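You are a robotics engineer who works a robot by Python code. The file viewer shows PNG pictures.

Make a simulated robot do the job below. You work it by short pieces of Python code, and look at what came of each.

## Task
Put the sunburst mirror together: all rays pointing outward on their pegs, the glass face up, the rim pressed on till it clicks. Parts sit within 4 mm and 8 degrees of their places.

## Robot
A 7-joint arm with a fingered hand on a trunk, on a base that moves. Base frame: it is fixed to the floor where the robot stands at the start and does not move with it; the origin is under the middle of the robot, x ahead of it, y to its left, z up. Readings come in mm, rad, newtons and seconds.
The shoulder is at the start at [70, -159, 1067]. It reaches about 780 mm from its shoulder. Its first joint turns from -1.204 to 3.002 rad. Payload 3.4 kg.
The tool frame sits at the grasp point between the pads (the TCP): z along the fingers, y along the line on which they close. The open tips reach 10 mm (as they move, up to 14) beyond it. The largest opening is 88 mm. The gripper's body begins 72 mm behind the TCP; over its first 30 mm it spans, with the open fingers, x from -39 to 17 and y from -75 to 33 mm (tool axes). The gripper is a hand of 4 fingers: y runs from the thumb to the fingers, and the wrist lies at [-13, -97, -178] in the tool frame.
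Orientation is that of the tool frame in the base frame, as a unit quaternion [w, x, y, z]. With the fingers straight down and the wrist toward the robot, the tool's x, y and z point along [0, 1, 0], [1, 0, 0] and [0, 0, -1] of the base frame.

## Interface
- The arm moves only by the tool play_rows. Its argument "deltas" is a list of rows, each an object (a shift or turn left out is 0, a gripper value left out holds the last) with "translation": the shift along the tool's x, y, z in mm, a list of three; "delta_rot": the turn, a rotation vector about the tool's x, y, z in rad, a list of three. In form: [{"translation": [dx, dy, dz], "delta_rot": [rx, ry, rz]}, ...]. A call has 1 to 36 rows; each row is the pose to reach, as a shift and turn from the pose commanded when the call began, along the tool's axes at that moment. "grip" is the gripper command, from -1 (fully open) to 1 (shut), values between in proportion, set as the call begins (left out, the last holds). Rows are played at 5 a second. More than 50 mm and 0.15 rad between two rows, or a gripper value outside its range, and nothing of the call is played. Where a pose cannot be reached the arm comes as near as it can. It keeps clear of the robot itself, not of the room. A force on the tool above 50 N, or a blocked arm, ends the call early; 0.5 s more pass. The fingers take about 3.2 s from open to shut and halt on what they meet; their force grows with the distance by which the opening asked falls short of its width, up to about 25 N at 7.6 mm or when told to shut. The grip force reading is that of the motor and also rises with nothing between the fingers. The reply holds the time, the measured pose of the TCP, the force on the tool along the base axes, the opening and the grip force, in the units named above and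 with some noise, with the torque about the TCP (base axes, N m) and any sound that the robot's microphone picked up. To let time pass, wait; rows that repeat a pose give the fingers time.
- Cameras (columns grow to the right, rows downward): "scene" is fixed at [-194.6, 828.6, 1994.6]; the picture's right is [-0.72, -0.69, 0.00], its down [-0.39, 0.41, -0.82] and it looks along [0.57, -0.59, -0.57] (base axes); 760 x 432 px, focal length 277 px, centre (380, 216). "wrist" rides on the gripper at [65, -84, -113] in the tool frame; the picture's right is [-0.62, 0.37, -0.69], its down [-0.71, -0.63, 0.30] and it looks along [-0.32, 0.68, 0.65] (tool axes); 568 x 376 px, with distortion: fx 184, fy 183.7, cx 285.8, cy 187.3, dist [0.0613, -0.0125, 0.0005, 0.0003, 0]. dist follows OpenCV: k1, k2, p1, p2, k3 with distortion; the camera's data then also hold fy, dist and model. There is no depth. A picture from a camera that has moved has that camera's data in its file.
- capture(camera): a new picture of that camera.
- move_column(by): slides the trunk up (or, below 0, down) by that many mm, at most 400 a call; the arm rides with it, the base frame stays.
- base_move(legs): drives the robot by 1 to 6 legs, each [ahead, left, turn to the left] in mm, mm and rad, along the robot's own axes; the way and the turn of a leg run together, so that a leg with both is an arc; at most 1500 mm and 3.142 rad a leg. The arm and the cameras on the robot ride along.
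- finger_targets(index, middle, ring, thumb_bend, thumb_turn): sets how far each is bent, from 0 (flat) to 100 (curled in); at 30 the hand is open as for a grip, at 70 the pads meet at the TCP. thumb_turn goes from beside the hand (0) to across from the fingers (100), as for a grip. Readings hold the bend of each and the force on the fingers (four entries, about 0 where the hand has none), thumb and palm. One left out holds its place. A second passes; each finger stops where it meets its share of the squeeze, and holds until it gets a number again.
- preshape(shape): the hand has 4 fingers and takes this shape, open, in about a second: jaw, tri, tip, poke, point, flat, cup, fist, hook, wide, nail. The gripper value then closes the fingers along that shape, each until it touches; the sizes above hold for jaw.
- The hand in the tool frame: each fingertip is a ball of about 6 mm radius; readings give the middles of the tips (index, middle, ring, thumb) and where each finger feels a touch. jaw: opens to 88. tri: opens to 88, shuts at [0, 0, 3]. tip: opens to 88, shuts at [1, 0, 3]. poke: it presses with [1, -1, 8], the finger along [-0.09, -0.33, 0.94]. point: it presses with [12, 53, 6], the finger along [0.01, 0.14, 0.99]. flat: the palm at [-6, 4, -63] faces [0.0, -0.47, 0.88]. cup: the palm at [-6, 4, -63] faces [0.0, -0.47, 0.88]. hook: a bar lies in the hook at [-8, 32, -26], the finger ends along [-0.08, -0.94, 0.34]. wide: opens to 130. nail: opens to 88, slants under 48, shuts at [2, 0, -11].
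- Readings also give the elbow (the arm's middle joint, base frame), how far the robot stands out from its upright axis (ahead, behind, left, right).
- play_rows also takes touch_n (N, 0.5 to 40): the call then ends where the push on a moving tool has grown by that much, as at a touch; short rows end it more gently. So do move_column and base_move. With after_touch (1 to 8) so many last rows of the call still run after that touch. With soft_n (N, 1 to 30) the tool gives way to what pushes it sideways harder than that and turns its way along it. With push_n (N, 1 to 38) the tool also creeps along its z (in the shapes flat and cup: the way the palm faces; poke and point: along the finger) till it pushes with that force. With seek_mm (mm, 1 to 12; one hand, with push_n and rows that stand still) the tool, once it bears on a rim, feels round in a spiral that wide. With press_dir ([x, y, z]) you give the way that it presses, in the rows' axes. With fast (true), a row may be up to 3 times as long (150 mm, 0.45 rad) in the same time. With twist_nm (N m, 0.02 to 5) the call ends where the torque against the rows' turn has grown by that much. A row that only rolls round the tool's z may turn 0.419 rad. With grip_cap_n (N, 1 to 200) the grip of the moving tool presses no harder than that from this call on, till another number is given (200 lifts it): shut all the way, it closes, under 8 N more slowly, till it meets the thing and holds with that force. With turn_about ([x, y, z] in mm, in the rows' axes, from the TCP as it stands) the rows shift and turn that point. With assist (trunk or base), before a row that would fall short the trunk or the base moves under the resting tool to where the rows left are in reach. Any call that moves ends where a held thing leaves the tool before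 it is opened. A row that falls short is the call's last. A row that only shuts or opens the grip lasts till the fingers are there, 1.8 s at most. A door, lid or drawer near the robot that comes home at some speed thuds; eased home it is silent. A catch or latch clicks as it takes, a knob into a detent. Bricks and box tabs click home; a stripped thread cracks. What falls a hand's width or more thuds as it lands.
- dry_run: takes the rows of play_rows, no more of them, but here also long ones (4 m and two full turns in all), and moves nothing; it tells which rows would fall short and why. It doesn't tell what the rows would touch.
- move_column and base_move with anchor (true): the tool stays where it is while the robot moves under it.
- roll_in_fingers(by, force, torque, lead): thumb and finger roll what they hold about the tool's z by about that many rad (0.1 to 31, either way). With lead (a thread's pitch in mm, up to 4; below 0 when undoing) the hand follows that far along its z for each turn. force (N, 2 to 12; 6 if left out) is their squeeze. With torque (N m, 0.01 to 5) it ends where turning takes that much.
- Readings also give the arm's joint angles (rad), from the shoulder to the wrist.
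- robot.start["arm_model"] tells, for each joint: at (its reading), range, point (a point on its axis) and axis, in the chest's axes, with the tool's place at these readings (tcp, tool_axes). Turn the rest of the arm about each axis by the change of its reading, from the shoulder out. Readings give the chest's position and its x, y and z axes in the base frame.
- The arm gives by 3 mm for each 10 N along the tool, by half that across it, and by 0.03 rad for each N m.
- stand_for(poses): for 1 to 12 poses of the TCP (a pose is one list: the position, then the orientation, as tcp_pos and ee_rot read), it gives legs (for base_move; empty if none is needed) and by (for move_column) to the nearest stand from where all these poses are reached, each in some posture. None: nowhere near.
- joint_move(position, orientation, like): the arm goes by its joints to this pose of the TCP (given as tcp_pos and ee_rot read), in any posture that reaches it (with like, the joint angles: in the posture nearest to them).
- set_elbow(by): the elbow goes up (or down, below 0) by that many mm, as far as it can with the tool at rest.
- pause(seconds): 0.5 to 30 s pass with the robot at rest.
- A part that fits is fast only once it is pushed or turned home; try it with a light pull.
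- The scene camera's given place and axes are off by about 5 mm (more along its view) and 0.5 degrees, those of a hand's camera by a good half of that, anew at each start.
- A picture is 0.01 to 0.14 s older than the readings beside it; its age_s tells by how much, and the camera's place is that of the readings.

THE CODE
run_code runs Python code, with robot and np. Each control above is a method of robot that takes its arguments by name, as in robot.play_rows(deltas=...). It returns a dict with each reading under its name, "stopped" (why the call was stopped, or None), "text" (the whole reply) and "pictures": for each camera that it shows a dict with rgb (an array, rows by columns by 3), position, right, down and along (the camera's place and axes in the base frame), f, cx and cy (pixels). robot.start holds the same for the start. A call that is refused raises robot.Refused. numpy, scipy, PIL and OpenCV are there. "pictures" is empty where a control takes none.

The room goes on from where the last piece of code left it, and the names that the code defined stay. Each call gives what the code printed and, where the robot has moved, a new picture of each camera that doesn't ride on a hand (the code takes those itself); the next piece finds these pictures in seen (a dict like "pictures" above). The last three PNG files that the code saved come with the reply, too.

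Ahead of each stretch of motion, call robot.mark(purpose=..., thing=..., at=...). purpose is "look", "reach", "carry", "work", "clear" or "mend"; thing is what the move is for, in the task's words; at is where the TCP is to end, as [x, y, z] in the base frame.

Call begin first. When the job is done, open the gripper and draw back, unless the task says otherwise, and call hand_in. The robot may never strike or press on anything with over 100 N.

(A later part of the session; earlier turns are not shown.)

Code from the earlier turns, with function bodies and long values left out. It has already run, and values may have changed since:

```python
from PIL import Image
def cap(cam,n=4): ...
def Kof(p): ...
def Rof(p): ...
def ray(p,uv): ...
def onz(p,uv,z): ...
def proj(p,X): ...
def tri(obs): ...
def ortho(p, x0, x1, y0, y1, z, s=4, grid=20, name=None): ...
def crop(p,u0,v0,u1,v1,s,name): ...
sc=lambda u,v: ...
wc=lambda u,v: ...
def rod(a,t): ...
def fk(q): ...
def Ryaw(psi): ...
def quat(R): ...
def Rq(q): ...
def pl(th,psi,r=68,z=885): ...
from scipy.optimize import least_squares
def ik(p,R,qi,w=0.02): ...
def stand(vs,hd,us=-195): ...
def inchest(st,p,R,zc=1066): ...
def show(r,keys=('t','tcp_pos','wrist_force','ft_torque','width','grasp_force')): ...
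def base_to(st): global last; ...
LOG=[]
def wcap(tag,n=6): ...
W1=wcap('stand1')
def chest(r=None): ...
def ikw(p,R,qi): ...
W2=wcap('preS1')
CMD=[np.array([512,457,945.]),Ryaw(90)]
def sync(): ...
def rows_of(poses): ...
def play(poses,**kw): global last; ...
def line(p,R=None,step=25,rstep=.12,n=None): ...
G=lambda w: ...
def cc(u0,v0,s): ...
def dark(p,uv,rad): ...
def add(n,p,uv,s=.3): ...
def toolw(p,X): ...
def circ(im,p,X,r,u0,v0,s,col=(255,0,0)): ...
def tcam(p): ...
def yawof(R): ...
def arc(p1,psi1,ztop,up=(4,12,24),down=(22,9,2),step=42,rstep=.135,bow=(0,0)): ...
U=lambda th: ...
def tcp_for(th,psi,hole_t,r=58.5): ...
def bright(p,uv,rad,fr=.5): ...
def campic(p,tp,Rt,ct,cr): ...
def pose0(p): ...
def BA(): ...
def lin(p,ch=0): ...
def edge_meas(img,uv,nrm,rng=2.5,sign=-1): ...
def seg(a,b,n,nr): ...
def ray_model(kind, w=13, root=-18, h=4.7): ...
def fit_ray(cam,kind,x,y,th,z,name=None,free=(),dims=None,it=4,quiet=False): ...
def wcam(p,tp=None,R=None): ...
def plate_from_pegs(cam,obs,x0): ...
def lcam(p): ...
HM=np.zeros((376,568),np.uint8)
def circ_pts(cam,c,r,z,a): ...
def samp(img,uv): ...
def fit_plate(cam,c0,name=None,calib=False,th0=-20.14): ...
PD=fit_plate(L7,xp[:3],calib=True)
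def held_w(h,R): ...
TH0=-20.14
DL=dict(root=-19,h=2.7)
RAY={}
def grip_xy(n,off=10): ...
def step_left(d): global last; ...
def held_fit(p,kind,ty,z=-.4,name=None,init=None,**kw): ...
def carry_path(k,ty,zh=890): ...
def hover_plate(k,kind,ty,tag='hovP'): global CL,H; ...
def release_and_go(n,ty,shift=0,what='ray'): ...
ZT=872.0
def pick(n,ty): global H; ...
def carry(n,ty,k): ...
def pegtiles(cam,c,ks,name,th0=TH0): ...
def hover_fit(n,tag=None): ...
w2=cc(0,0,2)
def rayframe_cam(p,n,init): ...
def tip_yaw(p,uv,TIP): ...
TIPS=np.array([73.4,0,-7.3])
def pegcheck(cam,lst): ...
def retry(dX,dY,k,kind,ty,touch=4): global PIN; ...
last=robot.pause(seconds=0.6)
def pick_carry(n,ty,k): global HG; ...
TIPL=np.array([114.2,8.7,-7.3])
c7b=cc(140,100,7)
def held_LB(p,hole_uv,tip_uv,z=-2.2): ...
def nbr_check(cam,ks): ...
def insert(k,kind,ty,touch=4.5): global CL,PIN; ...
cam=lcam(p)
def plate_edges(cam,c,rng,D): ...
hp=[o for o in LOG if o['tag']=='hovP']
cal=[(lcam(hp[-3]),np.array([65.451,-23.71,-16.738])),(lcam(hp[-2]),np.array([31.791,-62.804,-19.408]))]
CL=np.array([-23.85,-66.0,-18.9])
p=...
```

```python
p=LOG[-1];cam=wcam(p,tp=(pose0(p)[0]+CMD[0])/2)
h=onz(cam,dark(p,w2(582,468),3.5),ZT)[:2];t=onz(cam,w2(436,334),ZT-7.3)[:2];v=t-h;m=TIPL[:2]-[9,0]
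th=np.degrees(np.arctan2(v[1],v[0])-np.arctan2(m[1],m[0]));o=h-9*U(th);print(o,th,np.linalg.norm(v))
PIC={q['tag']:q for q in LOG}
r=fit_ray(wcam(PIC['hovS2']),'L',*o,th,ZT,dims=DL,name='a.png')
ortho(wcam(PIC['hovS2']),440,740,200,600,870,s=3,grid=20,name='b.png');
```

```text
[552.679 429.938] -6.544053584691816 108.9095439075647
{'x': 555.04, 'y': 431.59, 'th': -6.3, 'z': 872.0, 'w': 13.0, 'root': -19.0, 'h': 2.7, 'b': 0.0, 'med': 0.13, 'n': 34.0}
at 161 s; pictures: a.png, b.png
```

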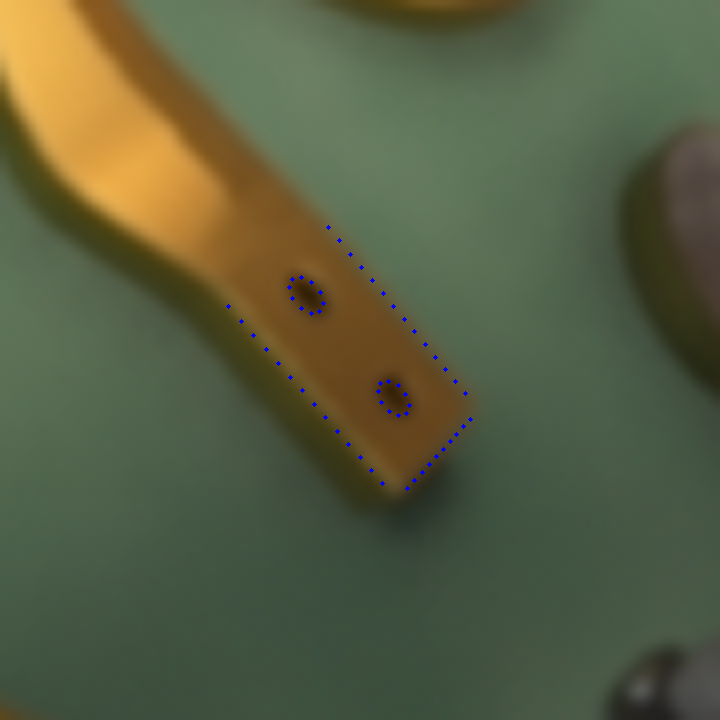

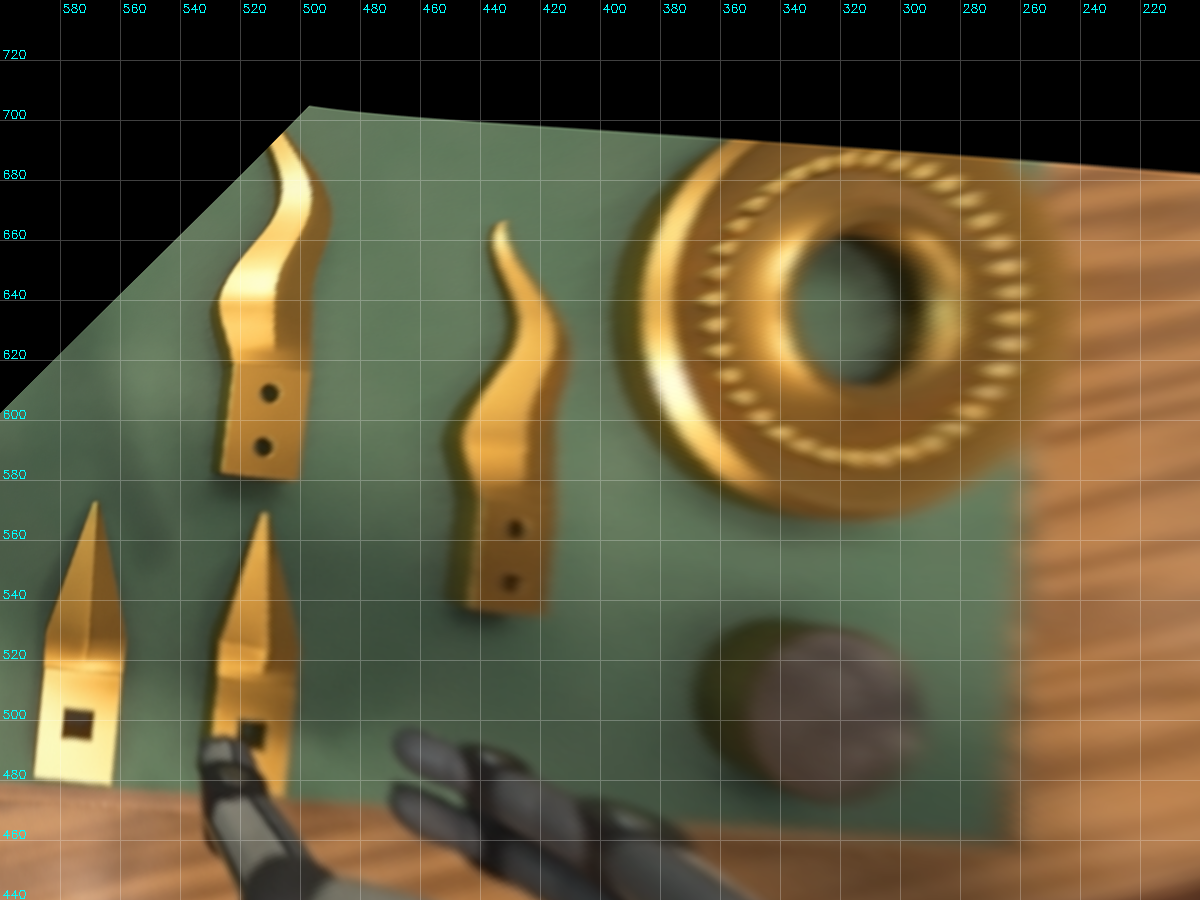

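```python
RAY['L1']=(554.6,431.0,-6.4);g=grip_xy('L1');R=Ryaw(-96.4);p0=CMD[0].copy();y0=yawof(CMD[1])
robot.mark(purpose='reach',thing='long ray',at=[*map(float,g),873])
path=[(np.r_[p0[:2]+(g-p0[:2])*s,z],Ryaw(y0+(-96.4-y0)*s)) for s,z in [(.2,907),(.55,904),(.85,898),(1,890)]]+[(np.array([*g,z]),R) for z in (884,879,876,874,872.7,871.5,870.4)]
play(path,touch_n=4.5);show(last);print(last['finger forces'],last.get('touch'))
if last['tcp_pos'][2]<875:
    if last['stopped']:CMD[0]=np.array([*g,CMD[0][2]])
    play([(CMD[0],CMD[1])],grip=1,grip_cap_n=8);show(last);print(last['finger forces'],last['fingertips'])
p=wcap('gripL1');crop(p,140,100,320,250,7,'c.png');
```

```text
{'t': 165.2, 'tcp_pos': [563.5, 429.3, 871.8], 'wrist_force': [0.0, -1.7, 1.3], 'ft_torque': [-0.01, 0.0, -0.02], 'width': 37.9, 'grasp_force': 0.1} yaw -96.42 zax [ 0. -0. -1.] stopped: None
[0.5, 0.5, 0.1, 0.0, 0.4, 0.0] [[10.5, 26.1, 10.3], [-11.5, 24.4, 10.1], None, [3.1, -27.5, 9.8]]
{'t': 167.1, 'tcp_pos': [563.5, 429.6, 871.8], 'wrist_force': [0.3, -0.6, 2.0], 'ft_torque': [0.06, -0.02, -0.02], 'width': 21.9, 'grasp_force': 8.1} yaw -96.42 zax [ 0.     0.002 -1.   ] stopped: None
[4.0, 3.6, 0.0, 0.0, 9.7, 0.0] [[6.4, 14.4, 2.8], [-6.7, 14.8, 2.3], [-20.9, -6.9, -51.6], [0.5, -19.2, 2.2]]
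at 167 s; pictures: scene, c.png
```

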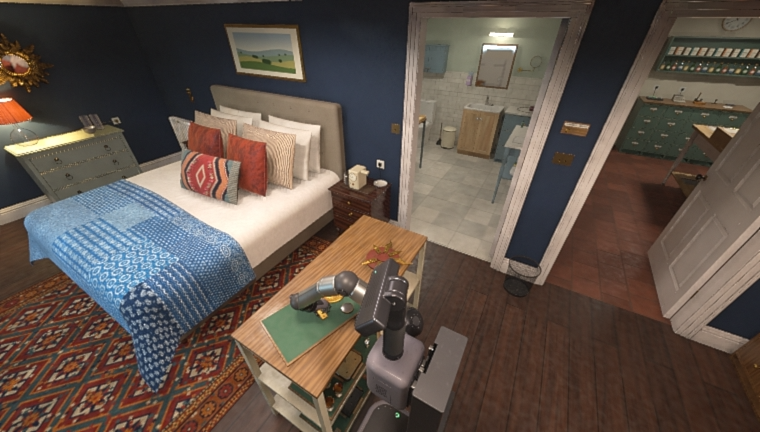

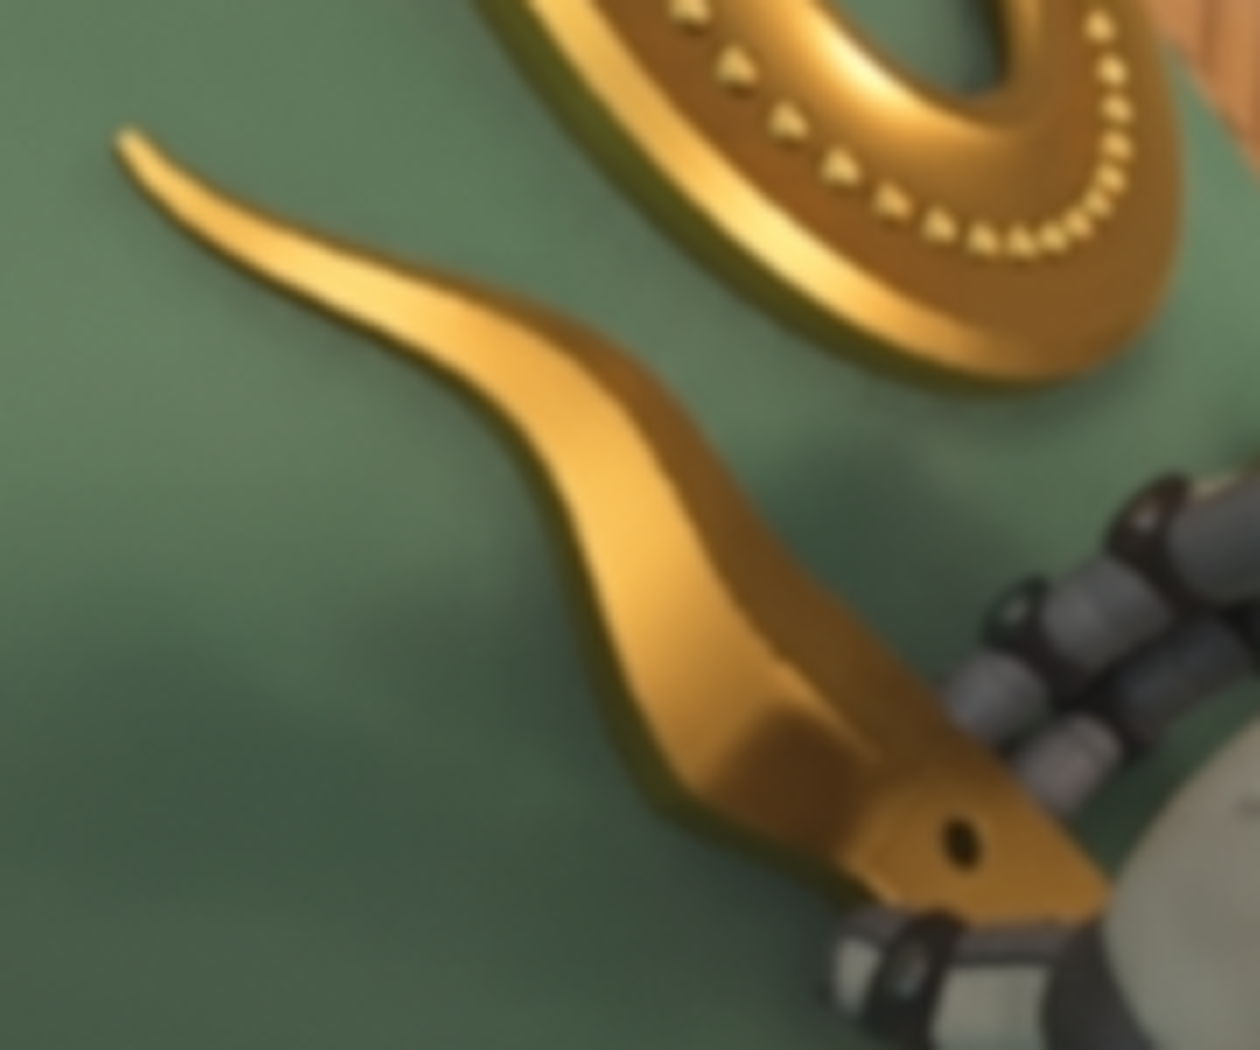

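```python
hu=dark(p,c7b(962,843),4.5);print(hu);H=held_LB(p,hu,c7b(122,131),z=-2.4);HG=dict(H);C=np.array([624.3,-48.3])
carry('L1',-1,1);p=LOG[-1];cam=lcam(p);crop(p,140,100,320,250,7,'b.png');nbr_check(cam,[2,3,4,-3]);pegtiles(cam,CL,[2,3,4,-3,-2],'c.png');print(pose0(p)[0]+CL)
```

```text
(np.float64(276.8076106945819), np.float64(219.9369076248408))
len 108.03603788496774 105.55913034882393 [-0.342 -9.549] 88.42715641723734
20 [686.535 -19.552] -63.56715641723734 every row is in reach

{'t': 172.1, 'tcp_pos': [685.5, -20.7, 889.3], 'wrist_force': [0.5, 0.5, -1.1], 'ft_torque': [0.02, -0.05, 0.02], 'width': 20.6, 'grasp_force': 8.3} yaw -63.54 zax [-0.003  0.003 -1.   ] stopped: None
[2.327, 0.74, -0.241, 1.077, -1.026, -0.712, 1.25] [4.2, 3.5, 0.0, 0.0, 7.6, 0.0] [[8.0, 15.5, 3.5], [-6.7, 14.8, 2.3], [-21.5, -3.6, -54.9], [1.0, -19.0, 1.8]]
{'x': -3.08, 'y': -8.36, 'th': 72.22, 'z': -2.4, 'w': 13.0, 'root': -19.0, 'h': 2.7, 'b': 0.0, 'med': 0.11, 'n': 14.0}
{'x': -6.8, 'y': -5.44, 'th': 74.92, 'z': 3.08, 'w': 13.0, 'root': -19.0, 'h': 2.7, 'b': 0.0, 'med': 0.2, 'n': 17.0}
plate fit [-62.991 -28.936 -18.492] med 0.13 [5, 13, 22, 20]
plate world [623.545 -48.487 871.508] shift [-0.597 -3.183] dpsi 16.21
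2 [0.397 0.474] -3.7 32
3 [0.746 0.591] -0.96 34
4 [1.268 0.862] 6.0 29
-3 [0.699 1.191] 1.38 36
[623.004 -49.671 871.096]
at 172 s; pictures: scene, a.png, b.png, c.png
```

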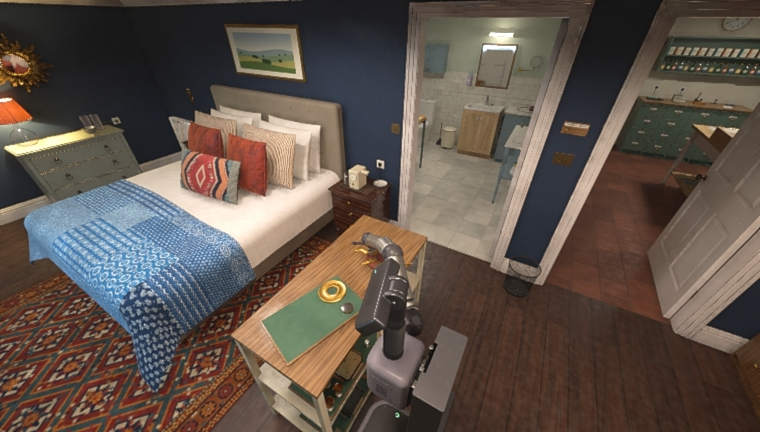

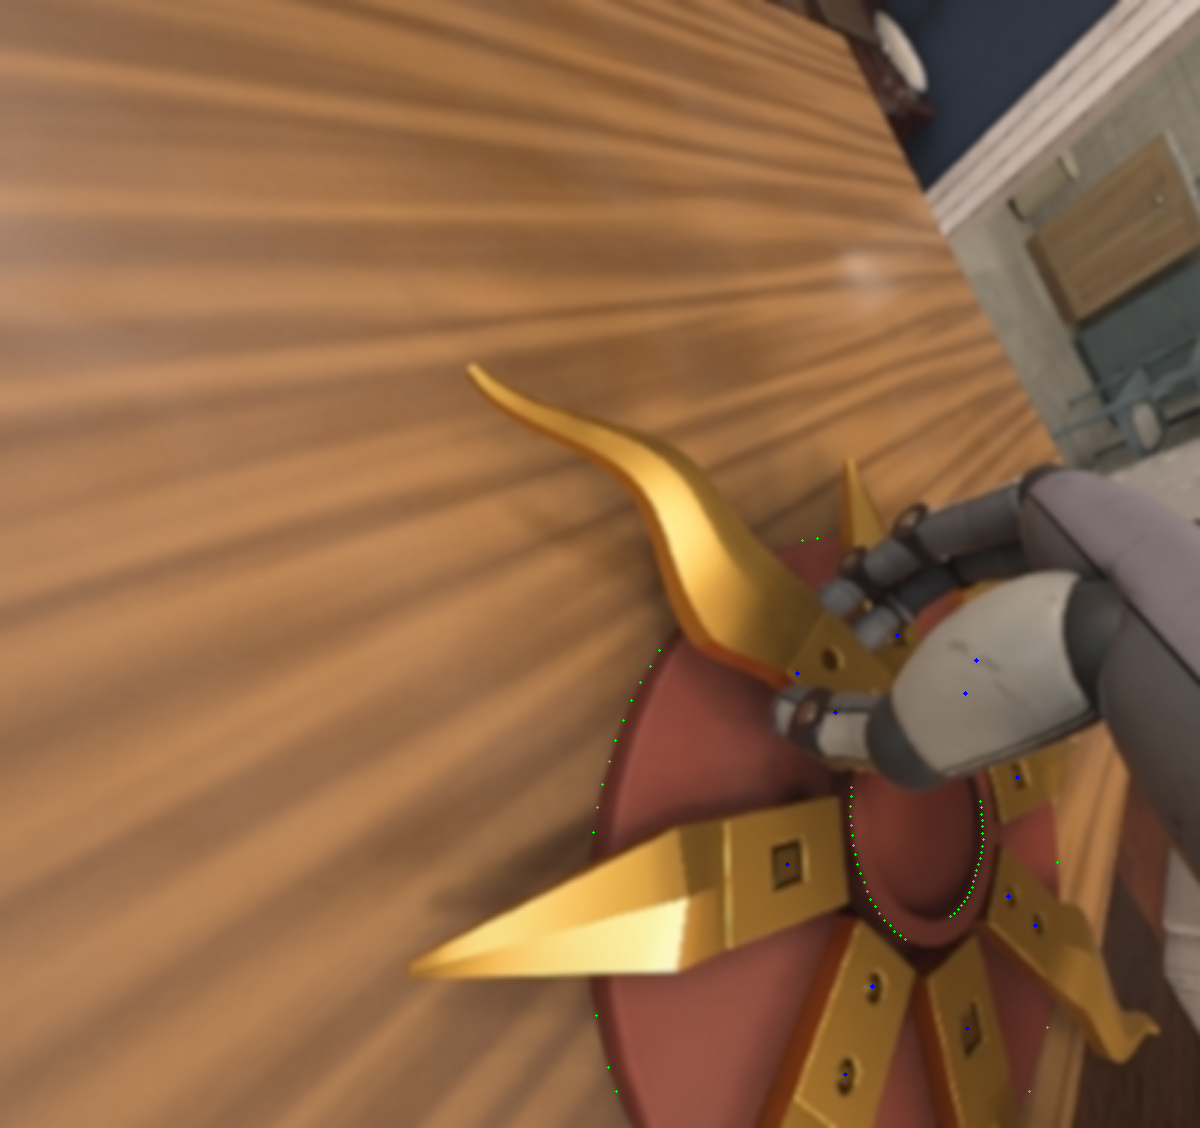

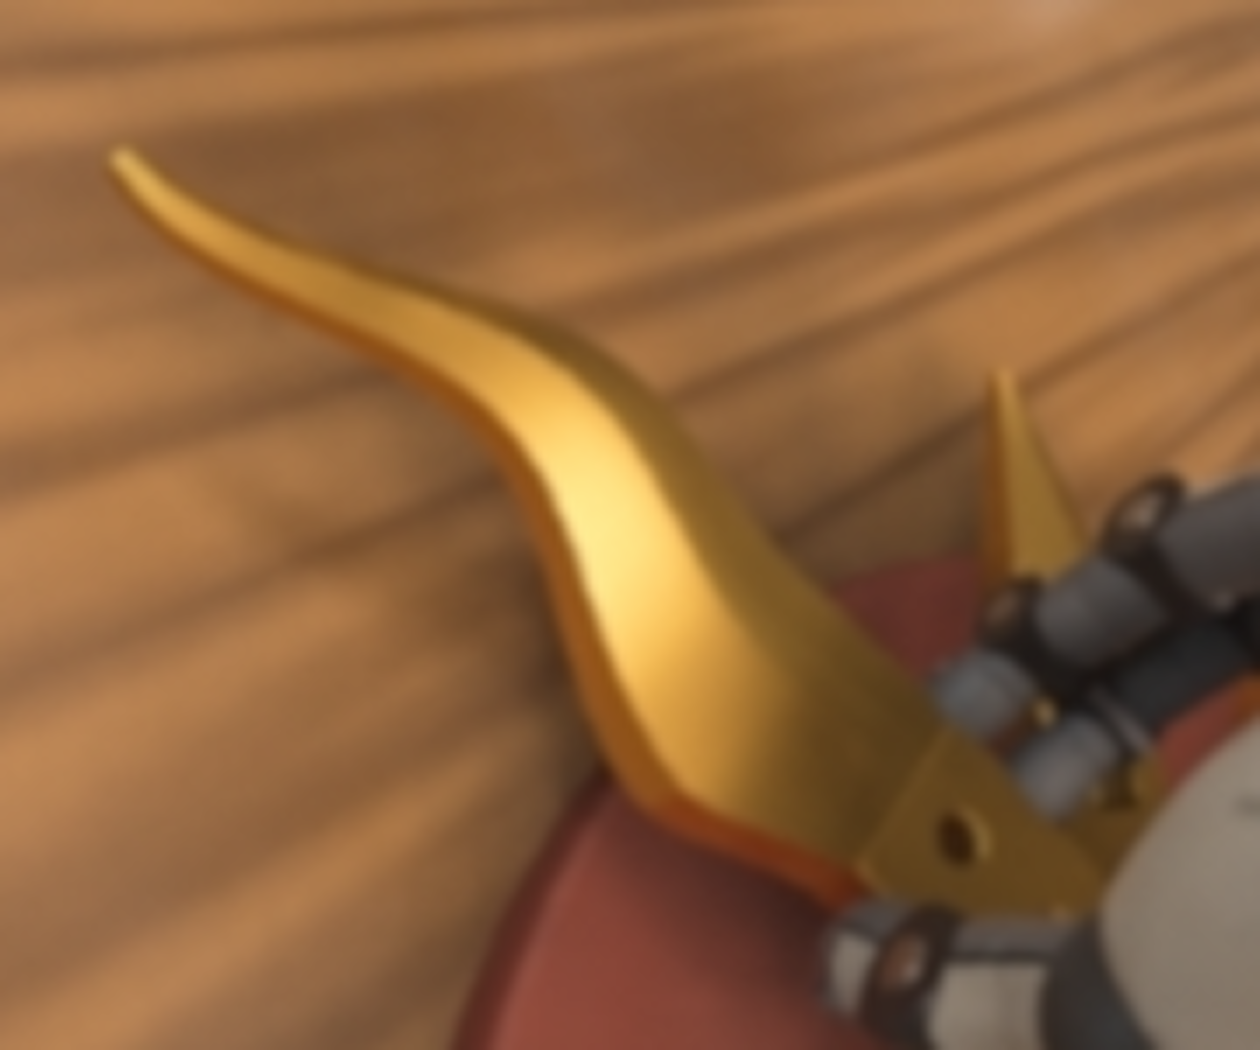

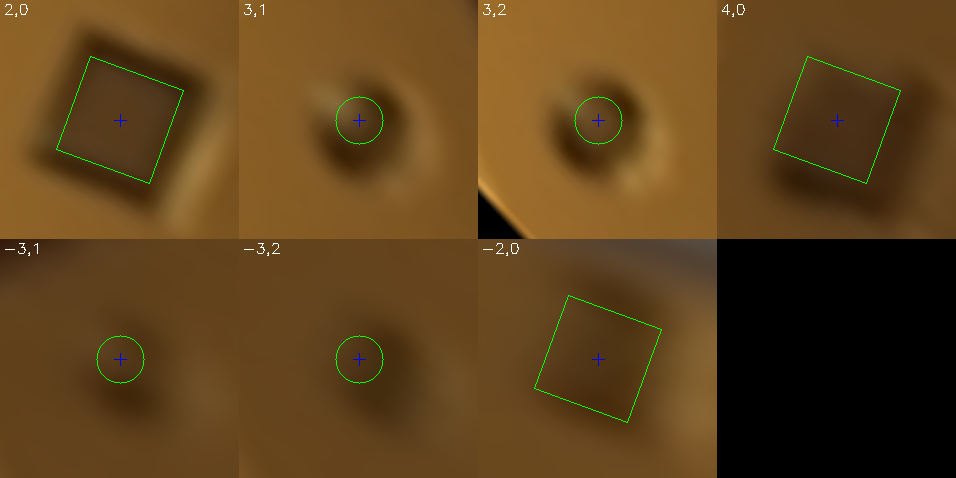

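```python
hu=np.array(dark(p,c7b(959,839),4.2));print(hu);H=held_LB(p,hu+[.15,0],c7b(115,151),z=-2.2)
def ray_angle(cam,c,k,uv):
    T_=TIPS if k%2==0 else TIPL;t=onz(cam,uv,c[2]+1.7-7.3)[:2]-(c[:2]+59*U(TH0+45*k));a=(np.degrees(np.arctan2(t[1],t[0])-np.arctan2(T_[1],T_[0]))-TH0-45*k+180)%360-180;print('ray',k,'angle',round(a,1),'len',np.linalg.norm(t).round(1))
c3x=cc(0,0,3)
ray_angle(cam,CL,2,c3x(409,968));ray_angle(cam,CL,0,c7b(1005,368));ray_angle(cam,CL,-3,c3x(1161,1030));ray_angle(*cal[1],4,c3x(438,1052))
CL=CL+[.2,.3,0]
ok=insert(1,'L',-1)
```

```text
[275.976 219.789]
len 106.09149177498696 105.55913034882393 [-0.744 -8.792] 89.34160865505977
ray 2 angle -4.1 len 74.4
ray 0 angle 2.0 len 74.3
ray -3 angle 2.4 len 120.5
ray 4 angle 4.7 len 74.6
d [-1.001 -0.725] -0.9057899078574962
{'t': 174.5, 'tcp_pos': [684.6, -21.2, 874.5], 'wrist_force': [0.1, -0.8, 0.6], 'ft_torque': [-0.02, 0.07, 0.0], 'width': 20.6, 'grasp_force': 8.0} yaw -64.46 zax [-0.001  0.006 -1.   ] stopped: None
tool force [-0.254  0.761 -0.605]
plate fit [-62.098 -28.588  -3.123] med 0.19 [20, 12, 25, 18]
peg in tool [-9.366 -0.262  3.104] hole -8.792332057094617 -0.7441069069412726
at 174 s; pictures: scene, b.png
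```

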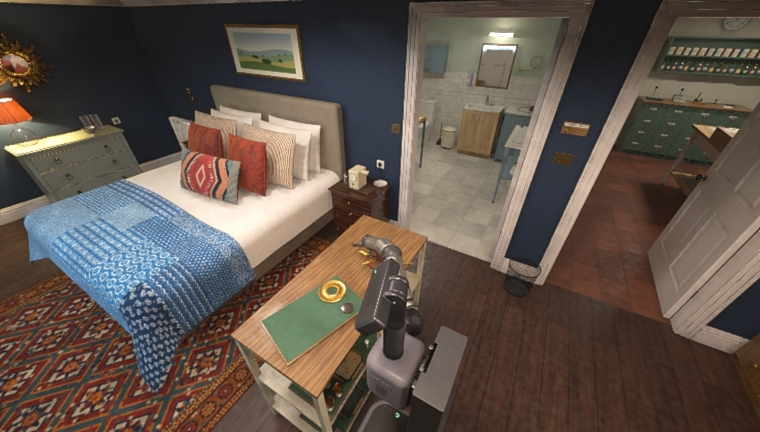

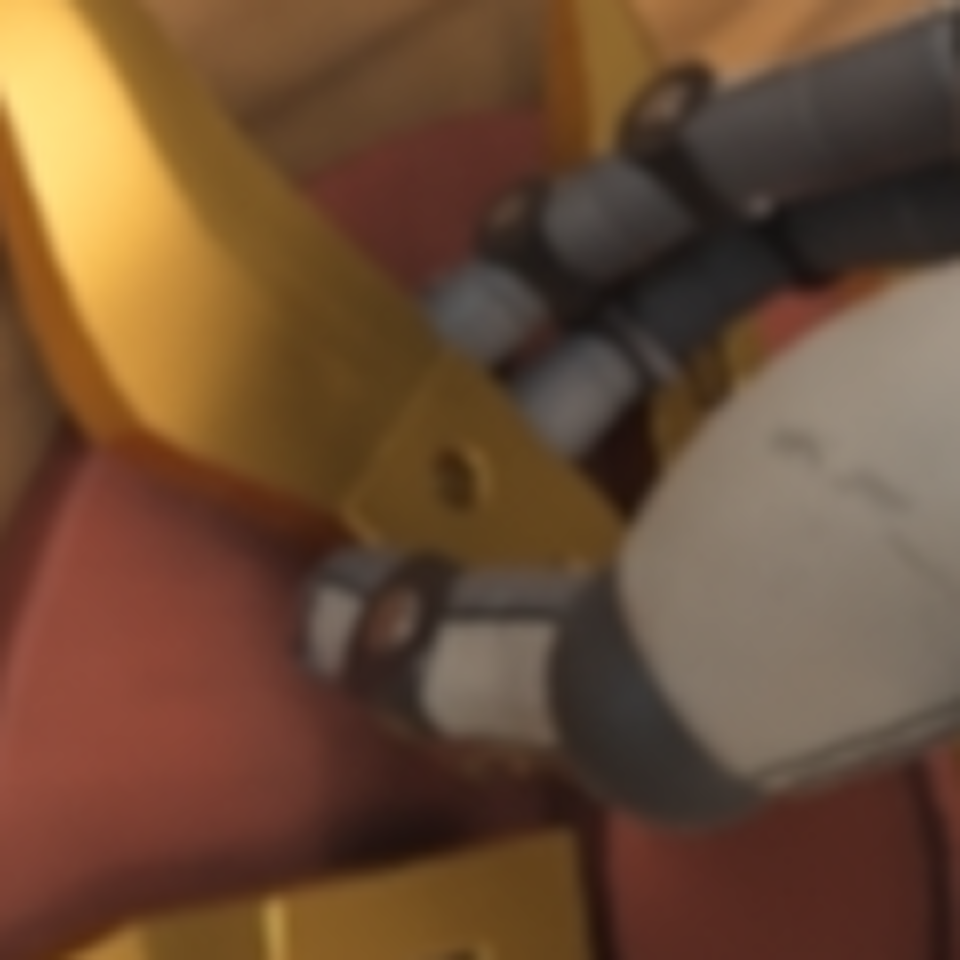

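```python
PIC={q['tag']:q for q in LOG}
ims=[ortho(wcam(q),455,555,270,390,871,s=5,grid=10) for q in (W2,PIC['hovS2'],PIC['gripS2'],hp[-3])]
Image.fromarray(np.vstack([np.hstack(ims[:2]),np.hstack(ims[2:])])).save('a.png')
for q in (W2,PIC['hovS2'],PIC['gripS2'],hp[-3]):print(wcam(q)['position'])
crop(PIC['gripL1'],170,0,350,170,7,'b.png');crop(PIC['gripS2'],180,0,360,150,7,'c.png');
```

```text
[ 447.774  371.72  1055.827]
[ 579.08   592.092 1020.159]
[578.708 591.499 984.139]
[ 464.676  -75.898 1000.114]
at 174 s; pictures: a.png, b.png, c.png
```

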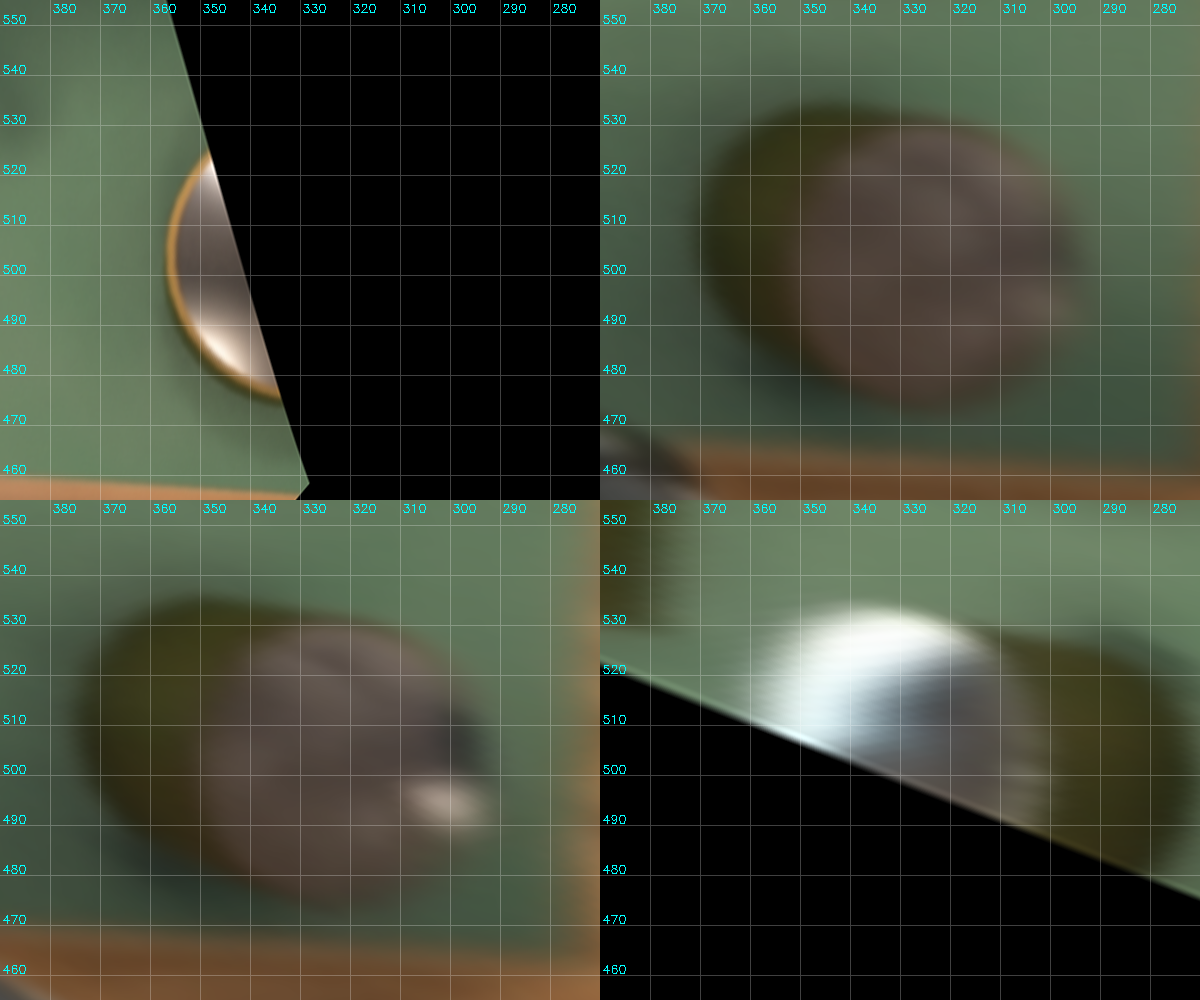

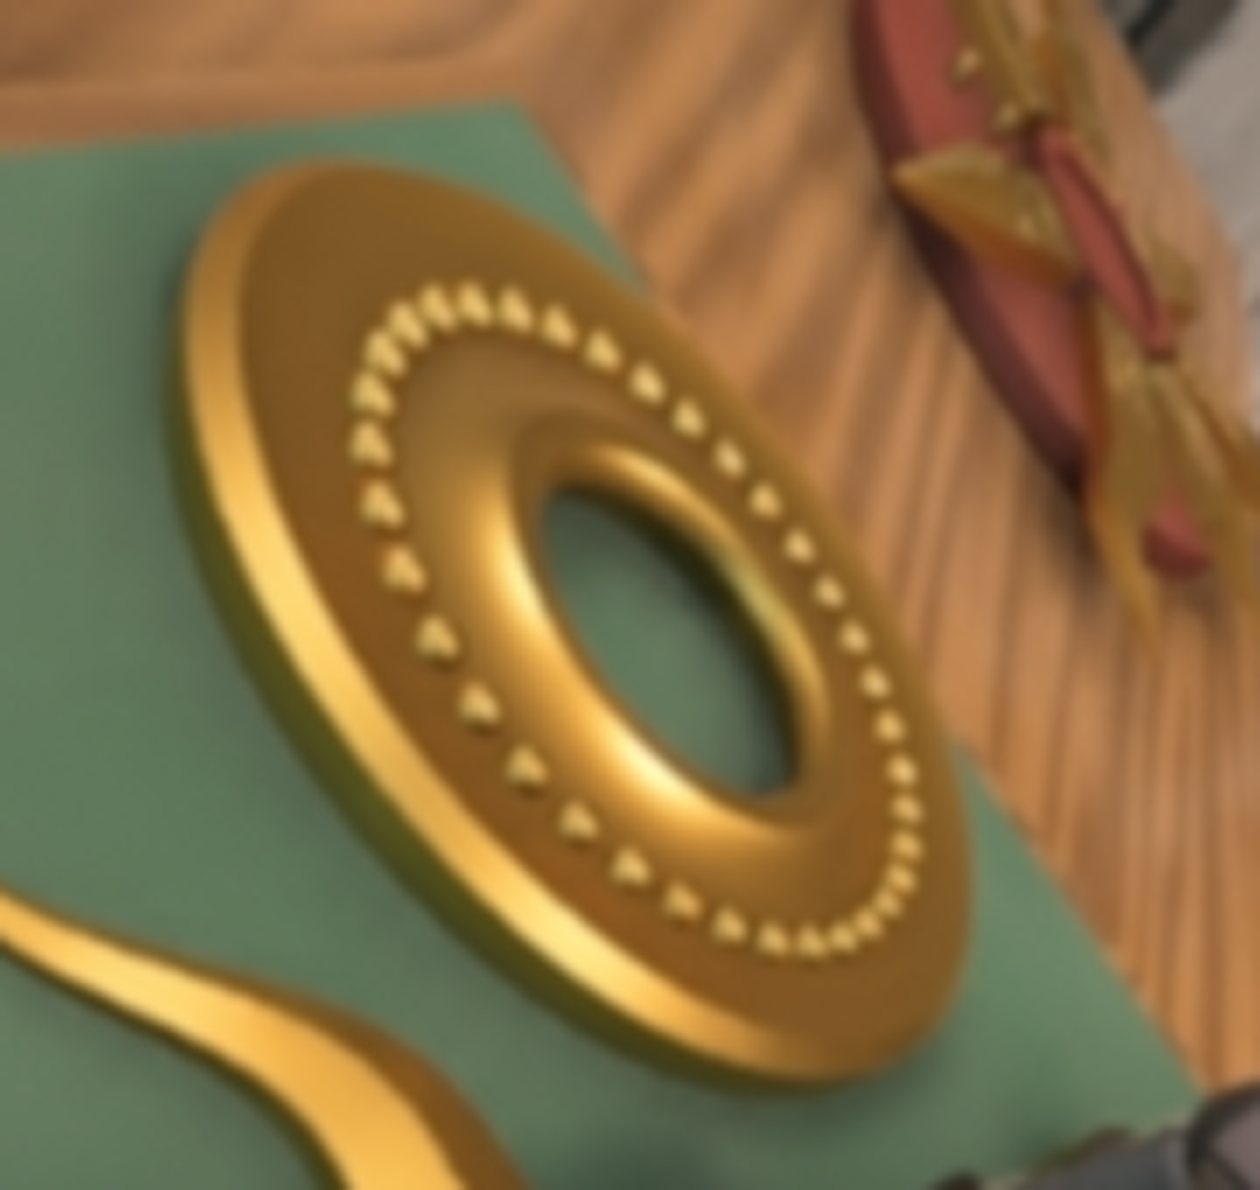

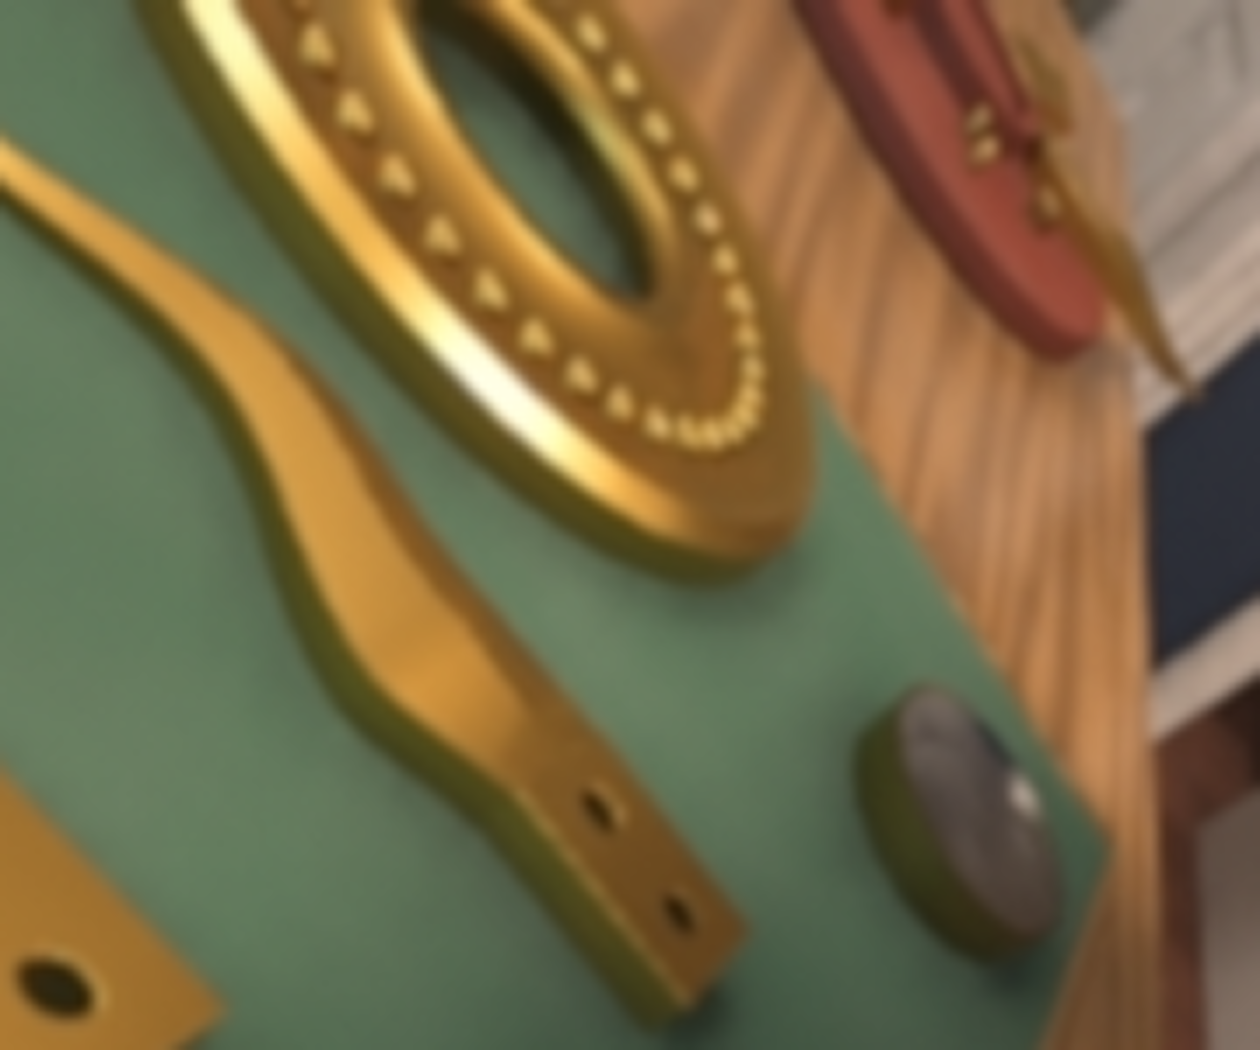

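```python
xy=CMD[0][:2].copy();z0=CMD[0][2];R=CMD[1]
robot.mark(purpose='clear',thing='long ray',at=[*map(float,xy),float(z0+16)])
play([(np.array([*xy,z0+h]),R) for h in (.2,.5,.8,1.2,5,16)],grip=G(36));show(last)
GL=np.array([503,328.5])
robot.mark(purpose='reach',thing='glass',at=[503,328.5,875])
path=arc([*GL,903],-45,940,up=(10,),down=());dr=robot.dry_run(deltas=rows_of(path));print(len(path),dr['text'].split('fingertips')[0])
if 'every row is in reach' in dr['text']:
    play(path,grip=G(72));show(last);print(last['joint angles'],last['fingertips'])
p=wcap('hovG');crop(p,0,0,568,376,2,'w.png');crop(p,190,160,330,290,8,'a.png');
```

```text
{'t': 177.0, 'tcp_pos': [685.6, -19.5, 889.9], 'wrist_force': [-0.2, -0.4, 0.0], 'ft_torque': [-0.01, 0.01, 0.01], 'width': 36.3, 'grasp_force': 0.0} yaw -64.46 zax [ 0.001  0.006 -1.   ] stopped: None
13 every row is in reach

{'t': 180.9, 'tcp_pos': [503.0, 327.4, 902.7], 'wrist_force': [0.6, -0.4, 0.3], 'ft_torque': [-0.01, -0.01, 0.0], 'width': 72.0, 'grasp_force': 0.1} yaw -45.08 zax [ 0.006  0.002 -1.   ] stopped: None
[2.855, -0.11, 0.04, 2.37, -1.265, -0.503, 2.269] [[8.4, 40.5, 4.1], [-7.2, 41.9, 2.5], [-21.3, -6.1, -46.5], [0.3, -43.2, 2.7]]
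at 181 s; pictures: scene, w.png, a.png
```

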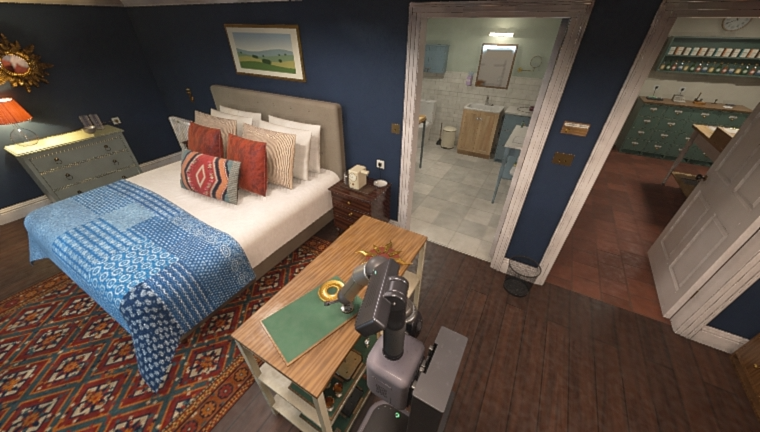

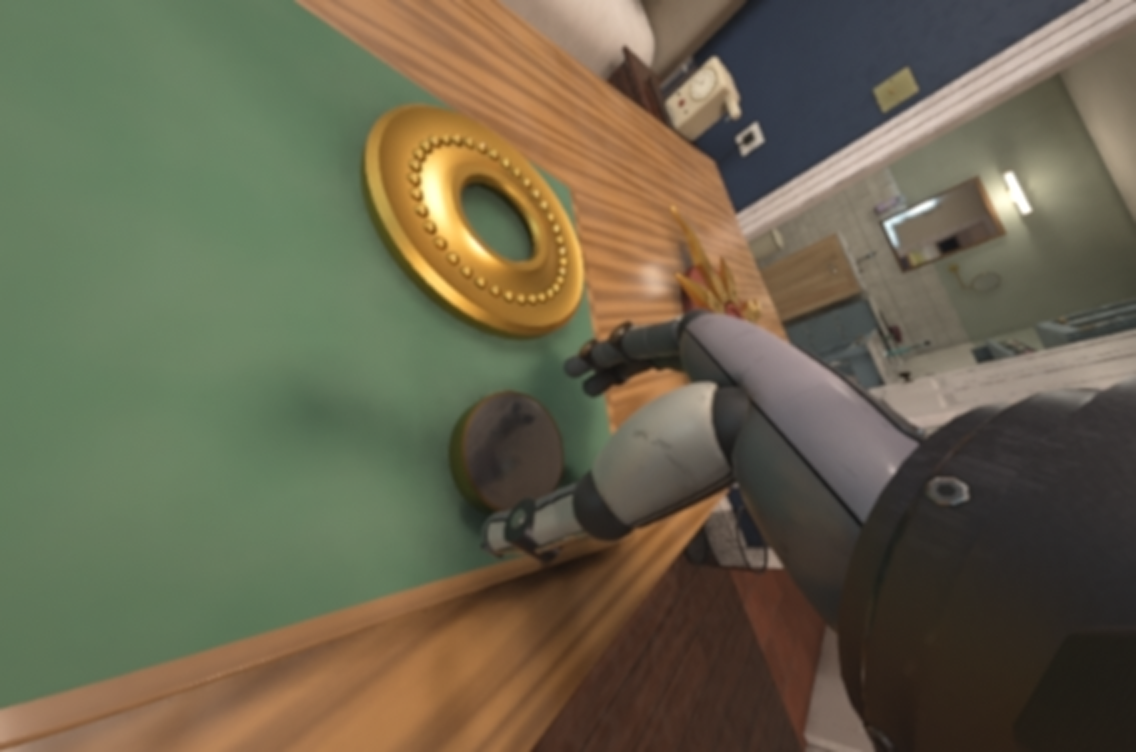

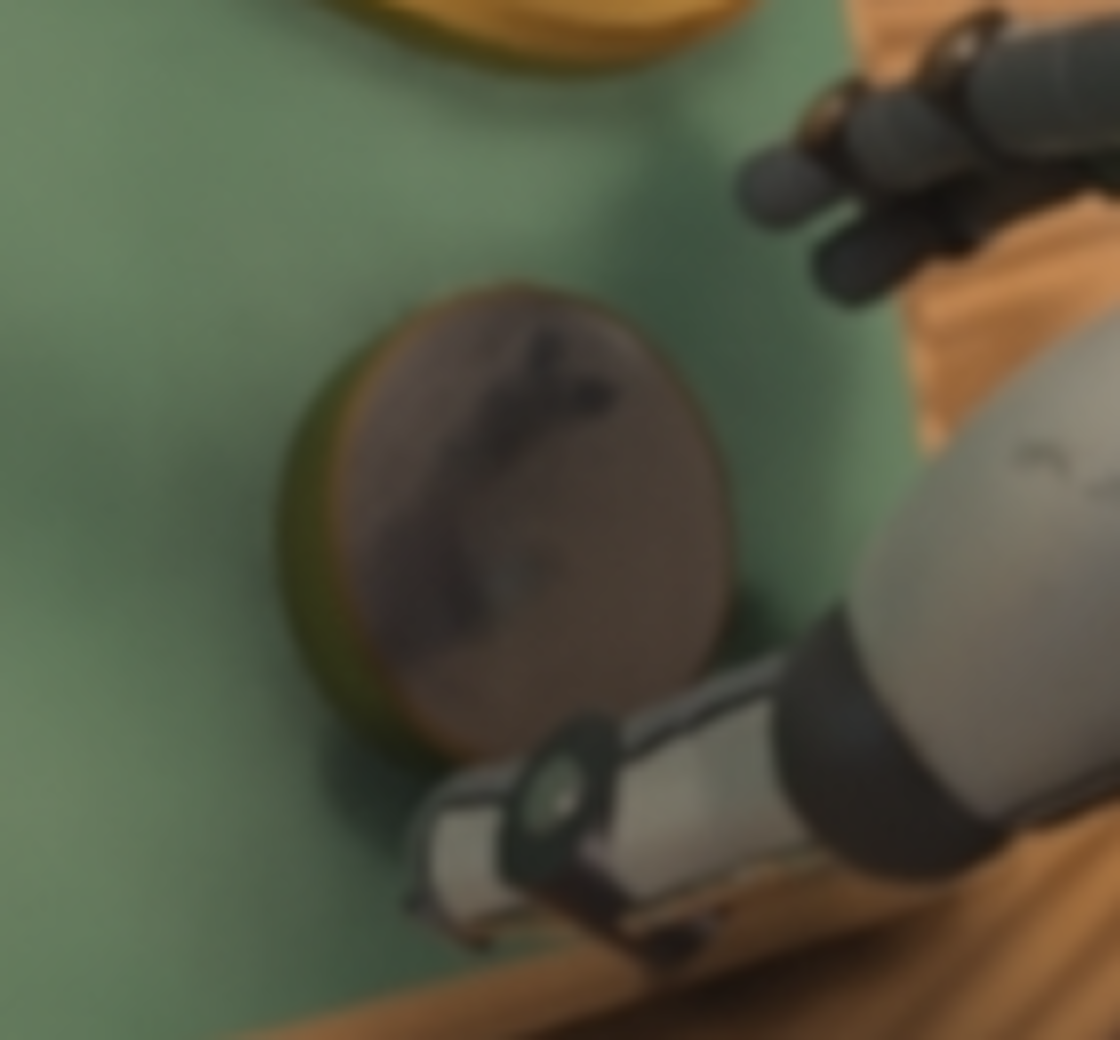

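```python
cg=cc(190,160,8);cam=wcam(p,tp=(pose0(p)[0]+CMD[0])/2)
top=[(332,520),(345,410),(410,315),(510,281),(620,315),(700,415),(733,540),(720,640),(440,755),(365,660)]
bot=[(277,540),(290,445),(287,620),(325,700),(385,752)]
def cfit(cam,sets,x0,fixed):
    def f(v):
        return np.concatenate([[np.linalg.norm(onz(cam,uv,zf(v))[:2]-v[:2])-rf(v) for uv in pts] for pts,zf,rf in sets])
    s=least_squares(f,x0);print(s.x,np.abs(s.fun).max());return s.x
xg=cfit(cam,[([cg(*u) for u in top],lambda v:v[2],lambda v:v[3]),([cg(*u) for u in bot],lambda v:863,lambda v:v[3])],[503,328,873,28.5],None)
crop(p,170,40,310,180,8,'a.png');
ims=[ortho(wcam(q),555,720,235,400,876,s=4,grid=10) for q in (p,PIC['gripL1'],W1,PIC['hovL2'])]
Image.fromarray(np.vstack([np.hstack(ims[:2]),np.hstack(ims[2:])])).save('b.png')
for q in (p,PIC['gripL1'],W1,PIC['hovL2']):print(wcam(q)['position'])
```

```text
[503.664 326.726 873.956  28.736] 0.6788352166172018
[ 488.165  433.875 1016.068]
[638.209 507.077 984.78 ]
[ 575.265  100.781 1250.017]
[ 684.607  588.339 1021.808]
at 181 s; pictures: a.png, b.png
```

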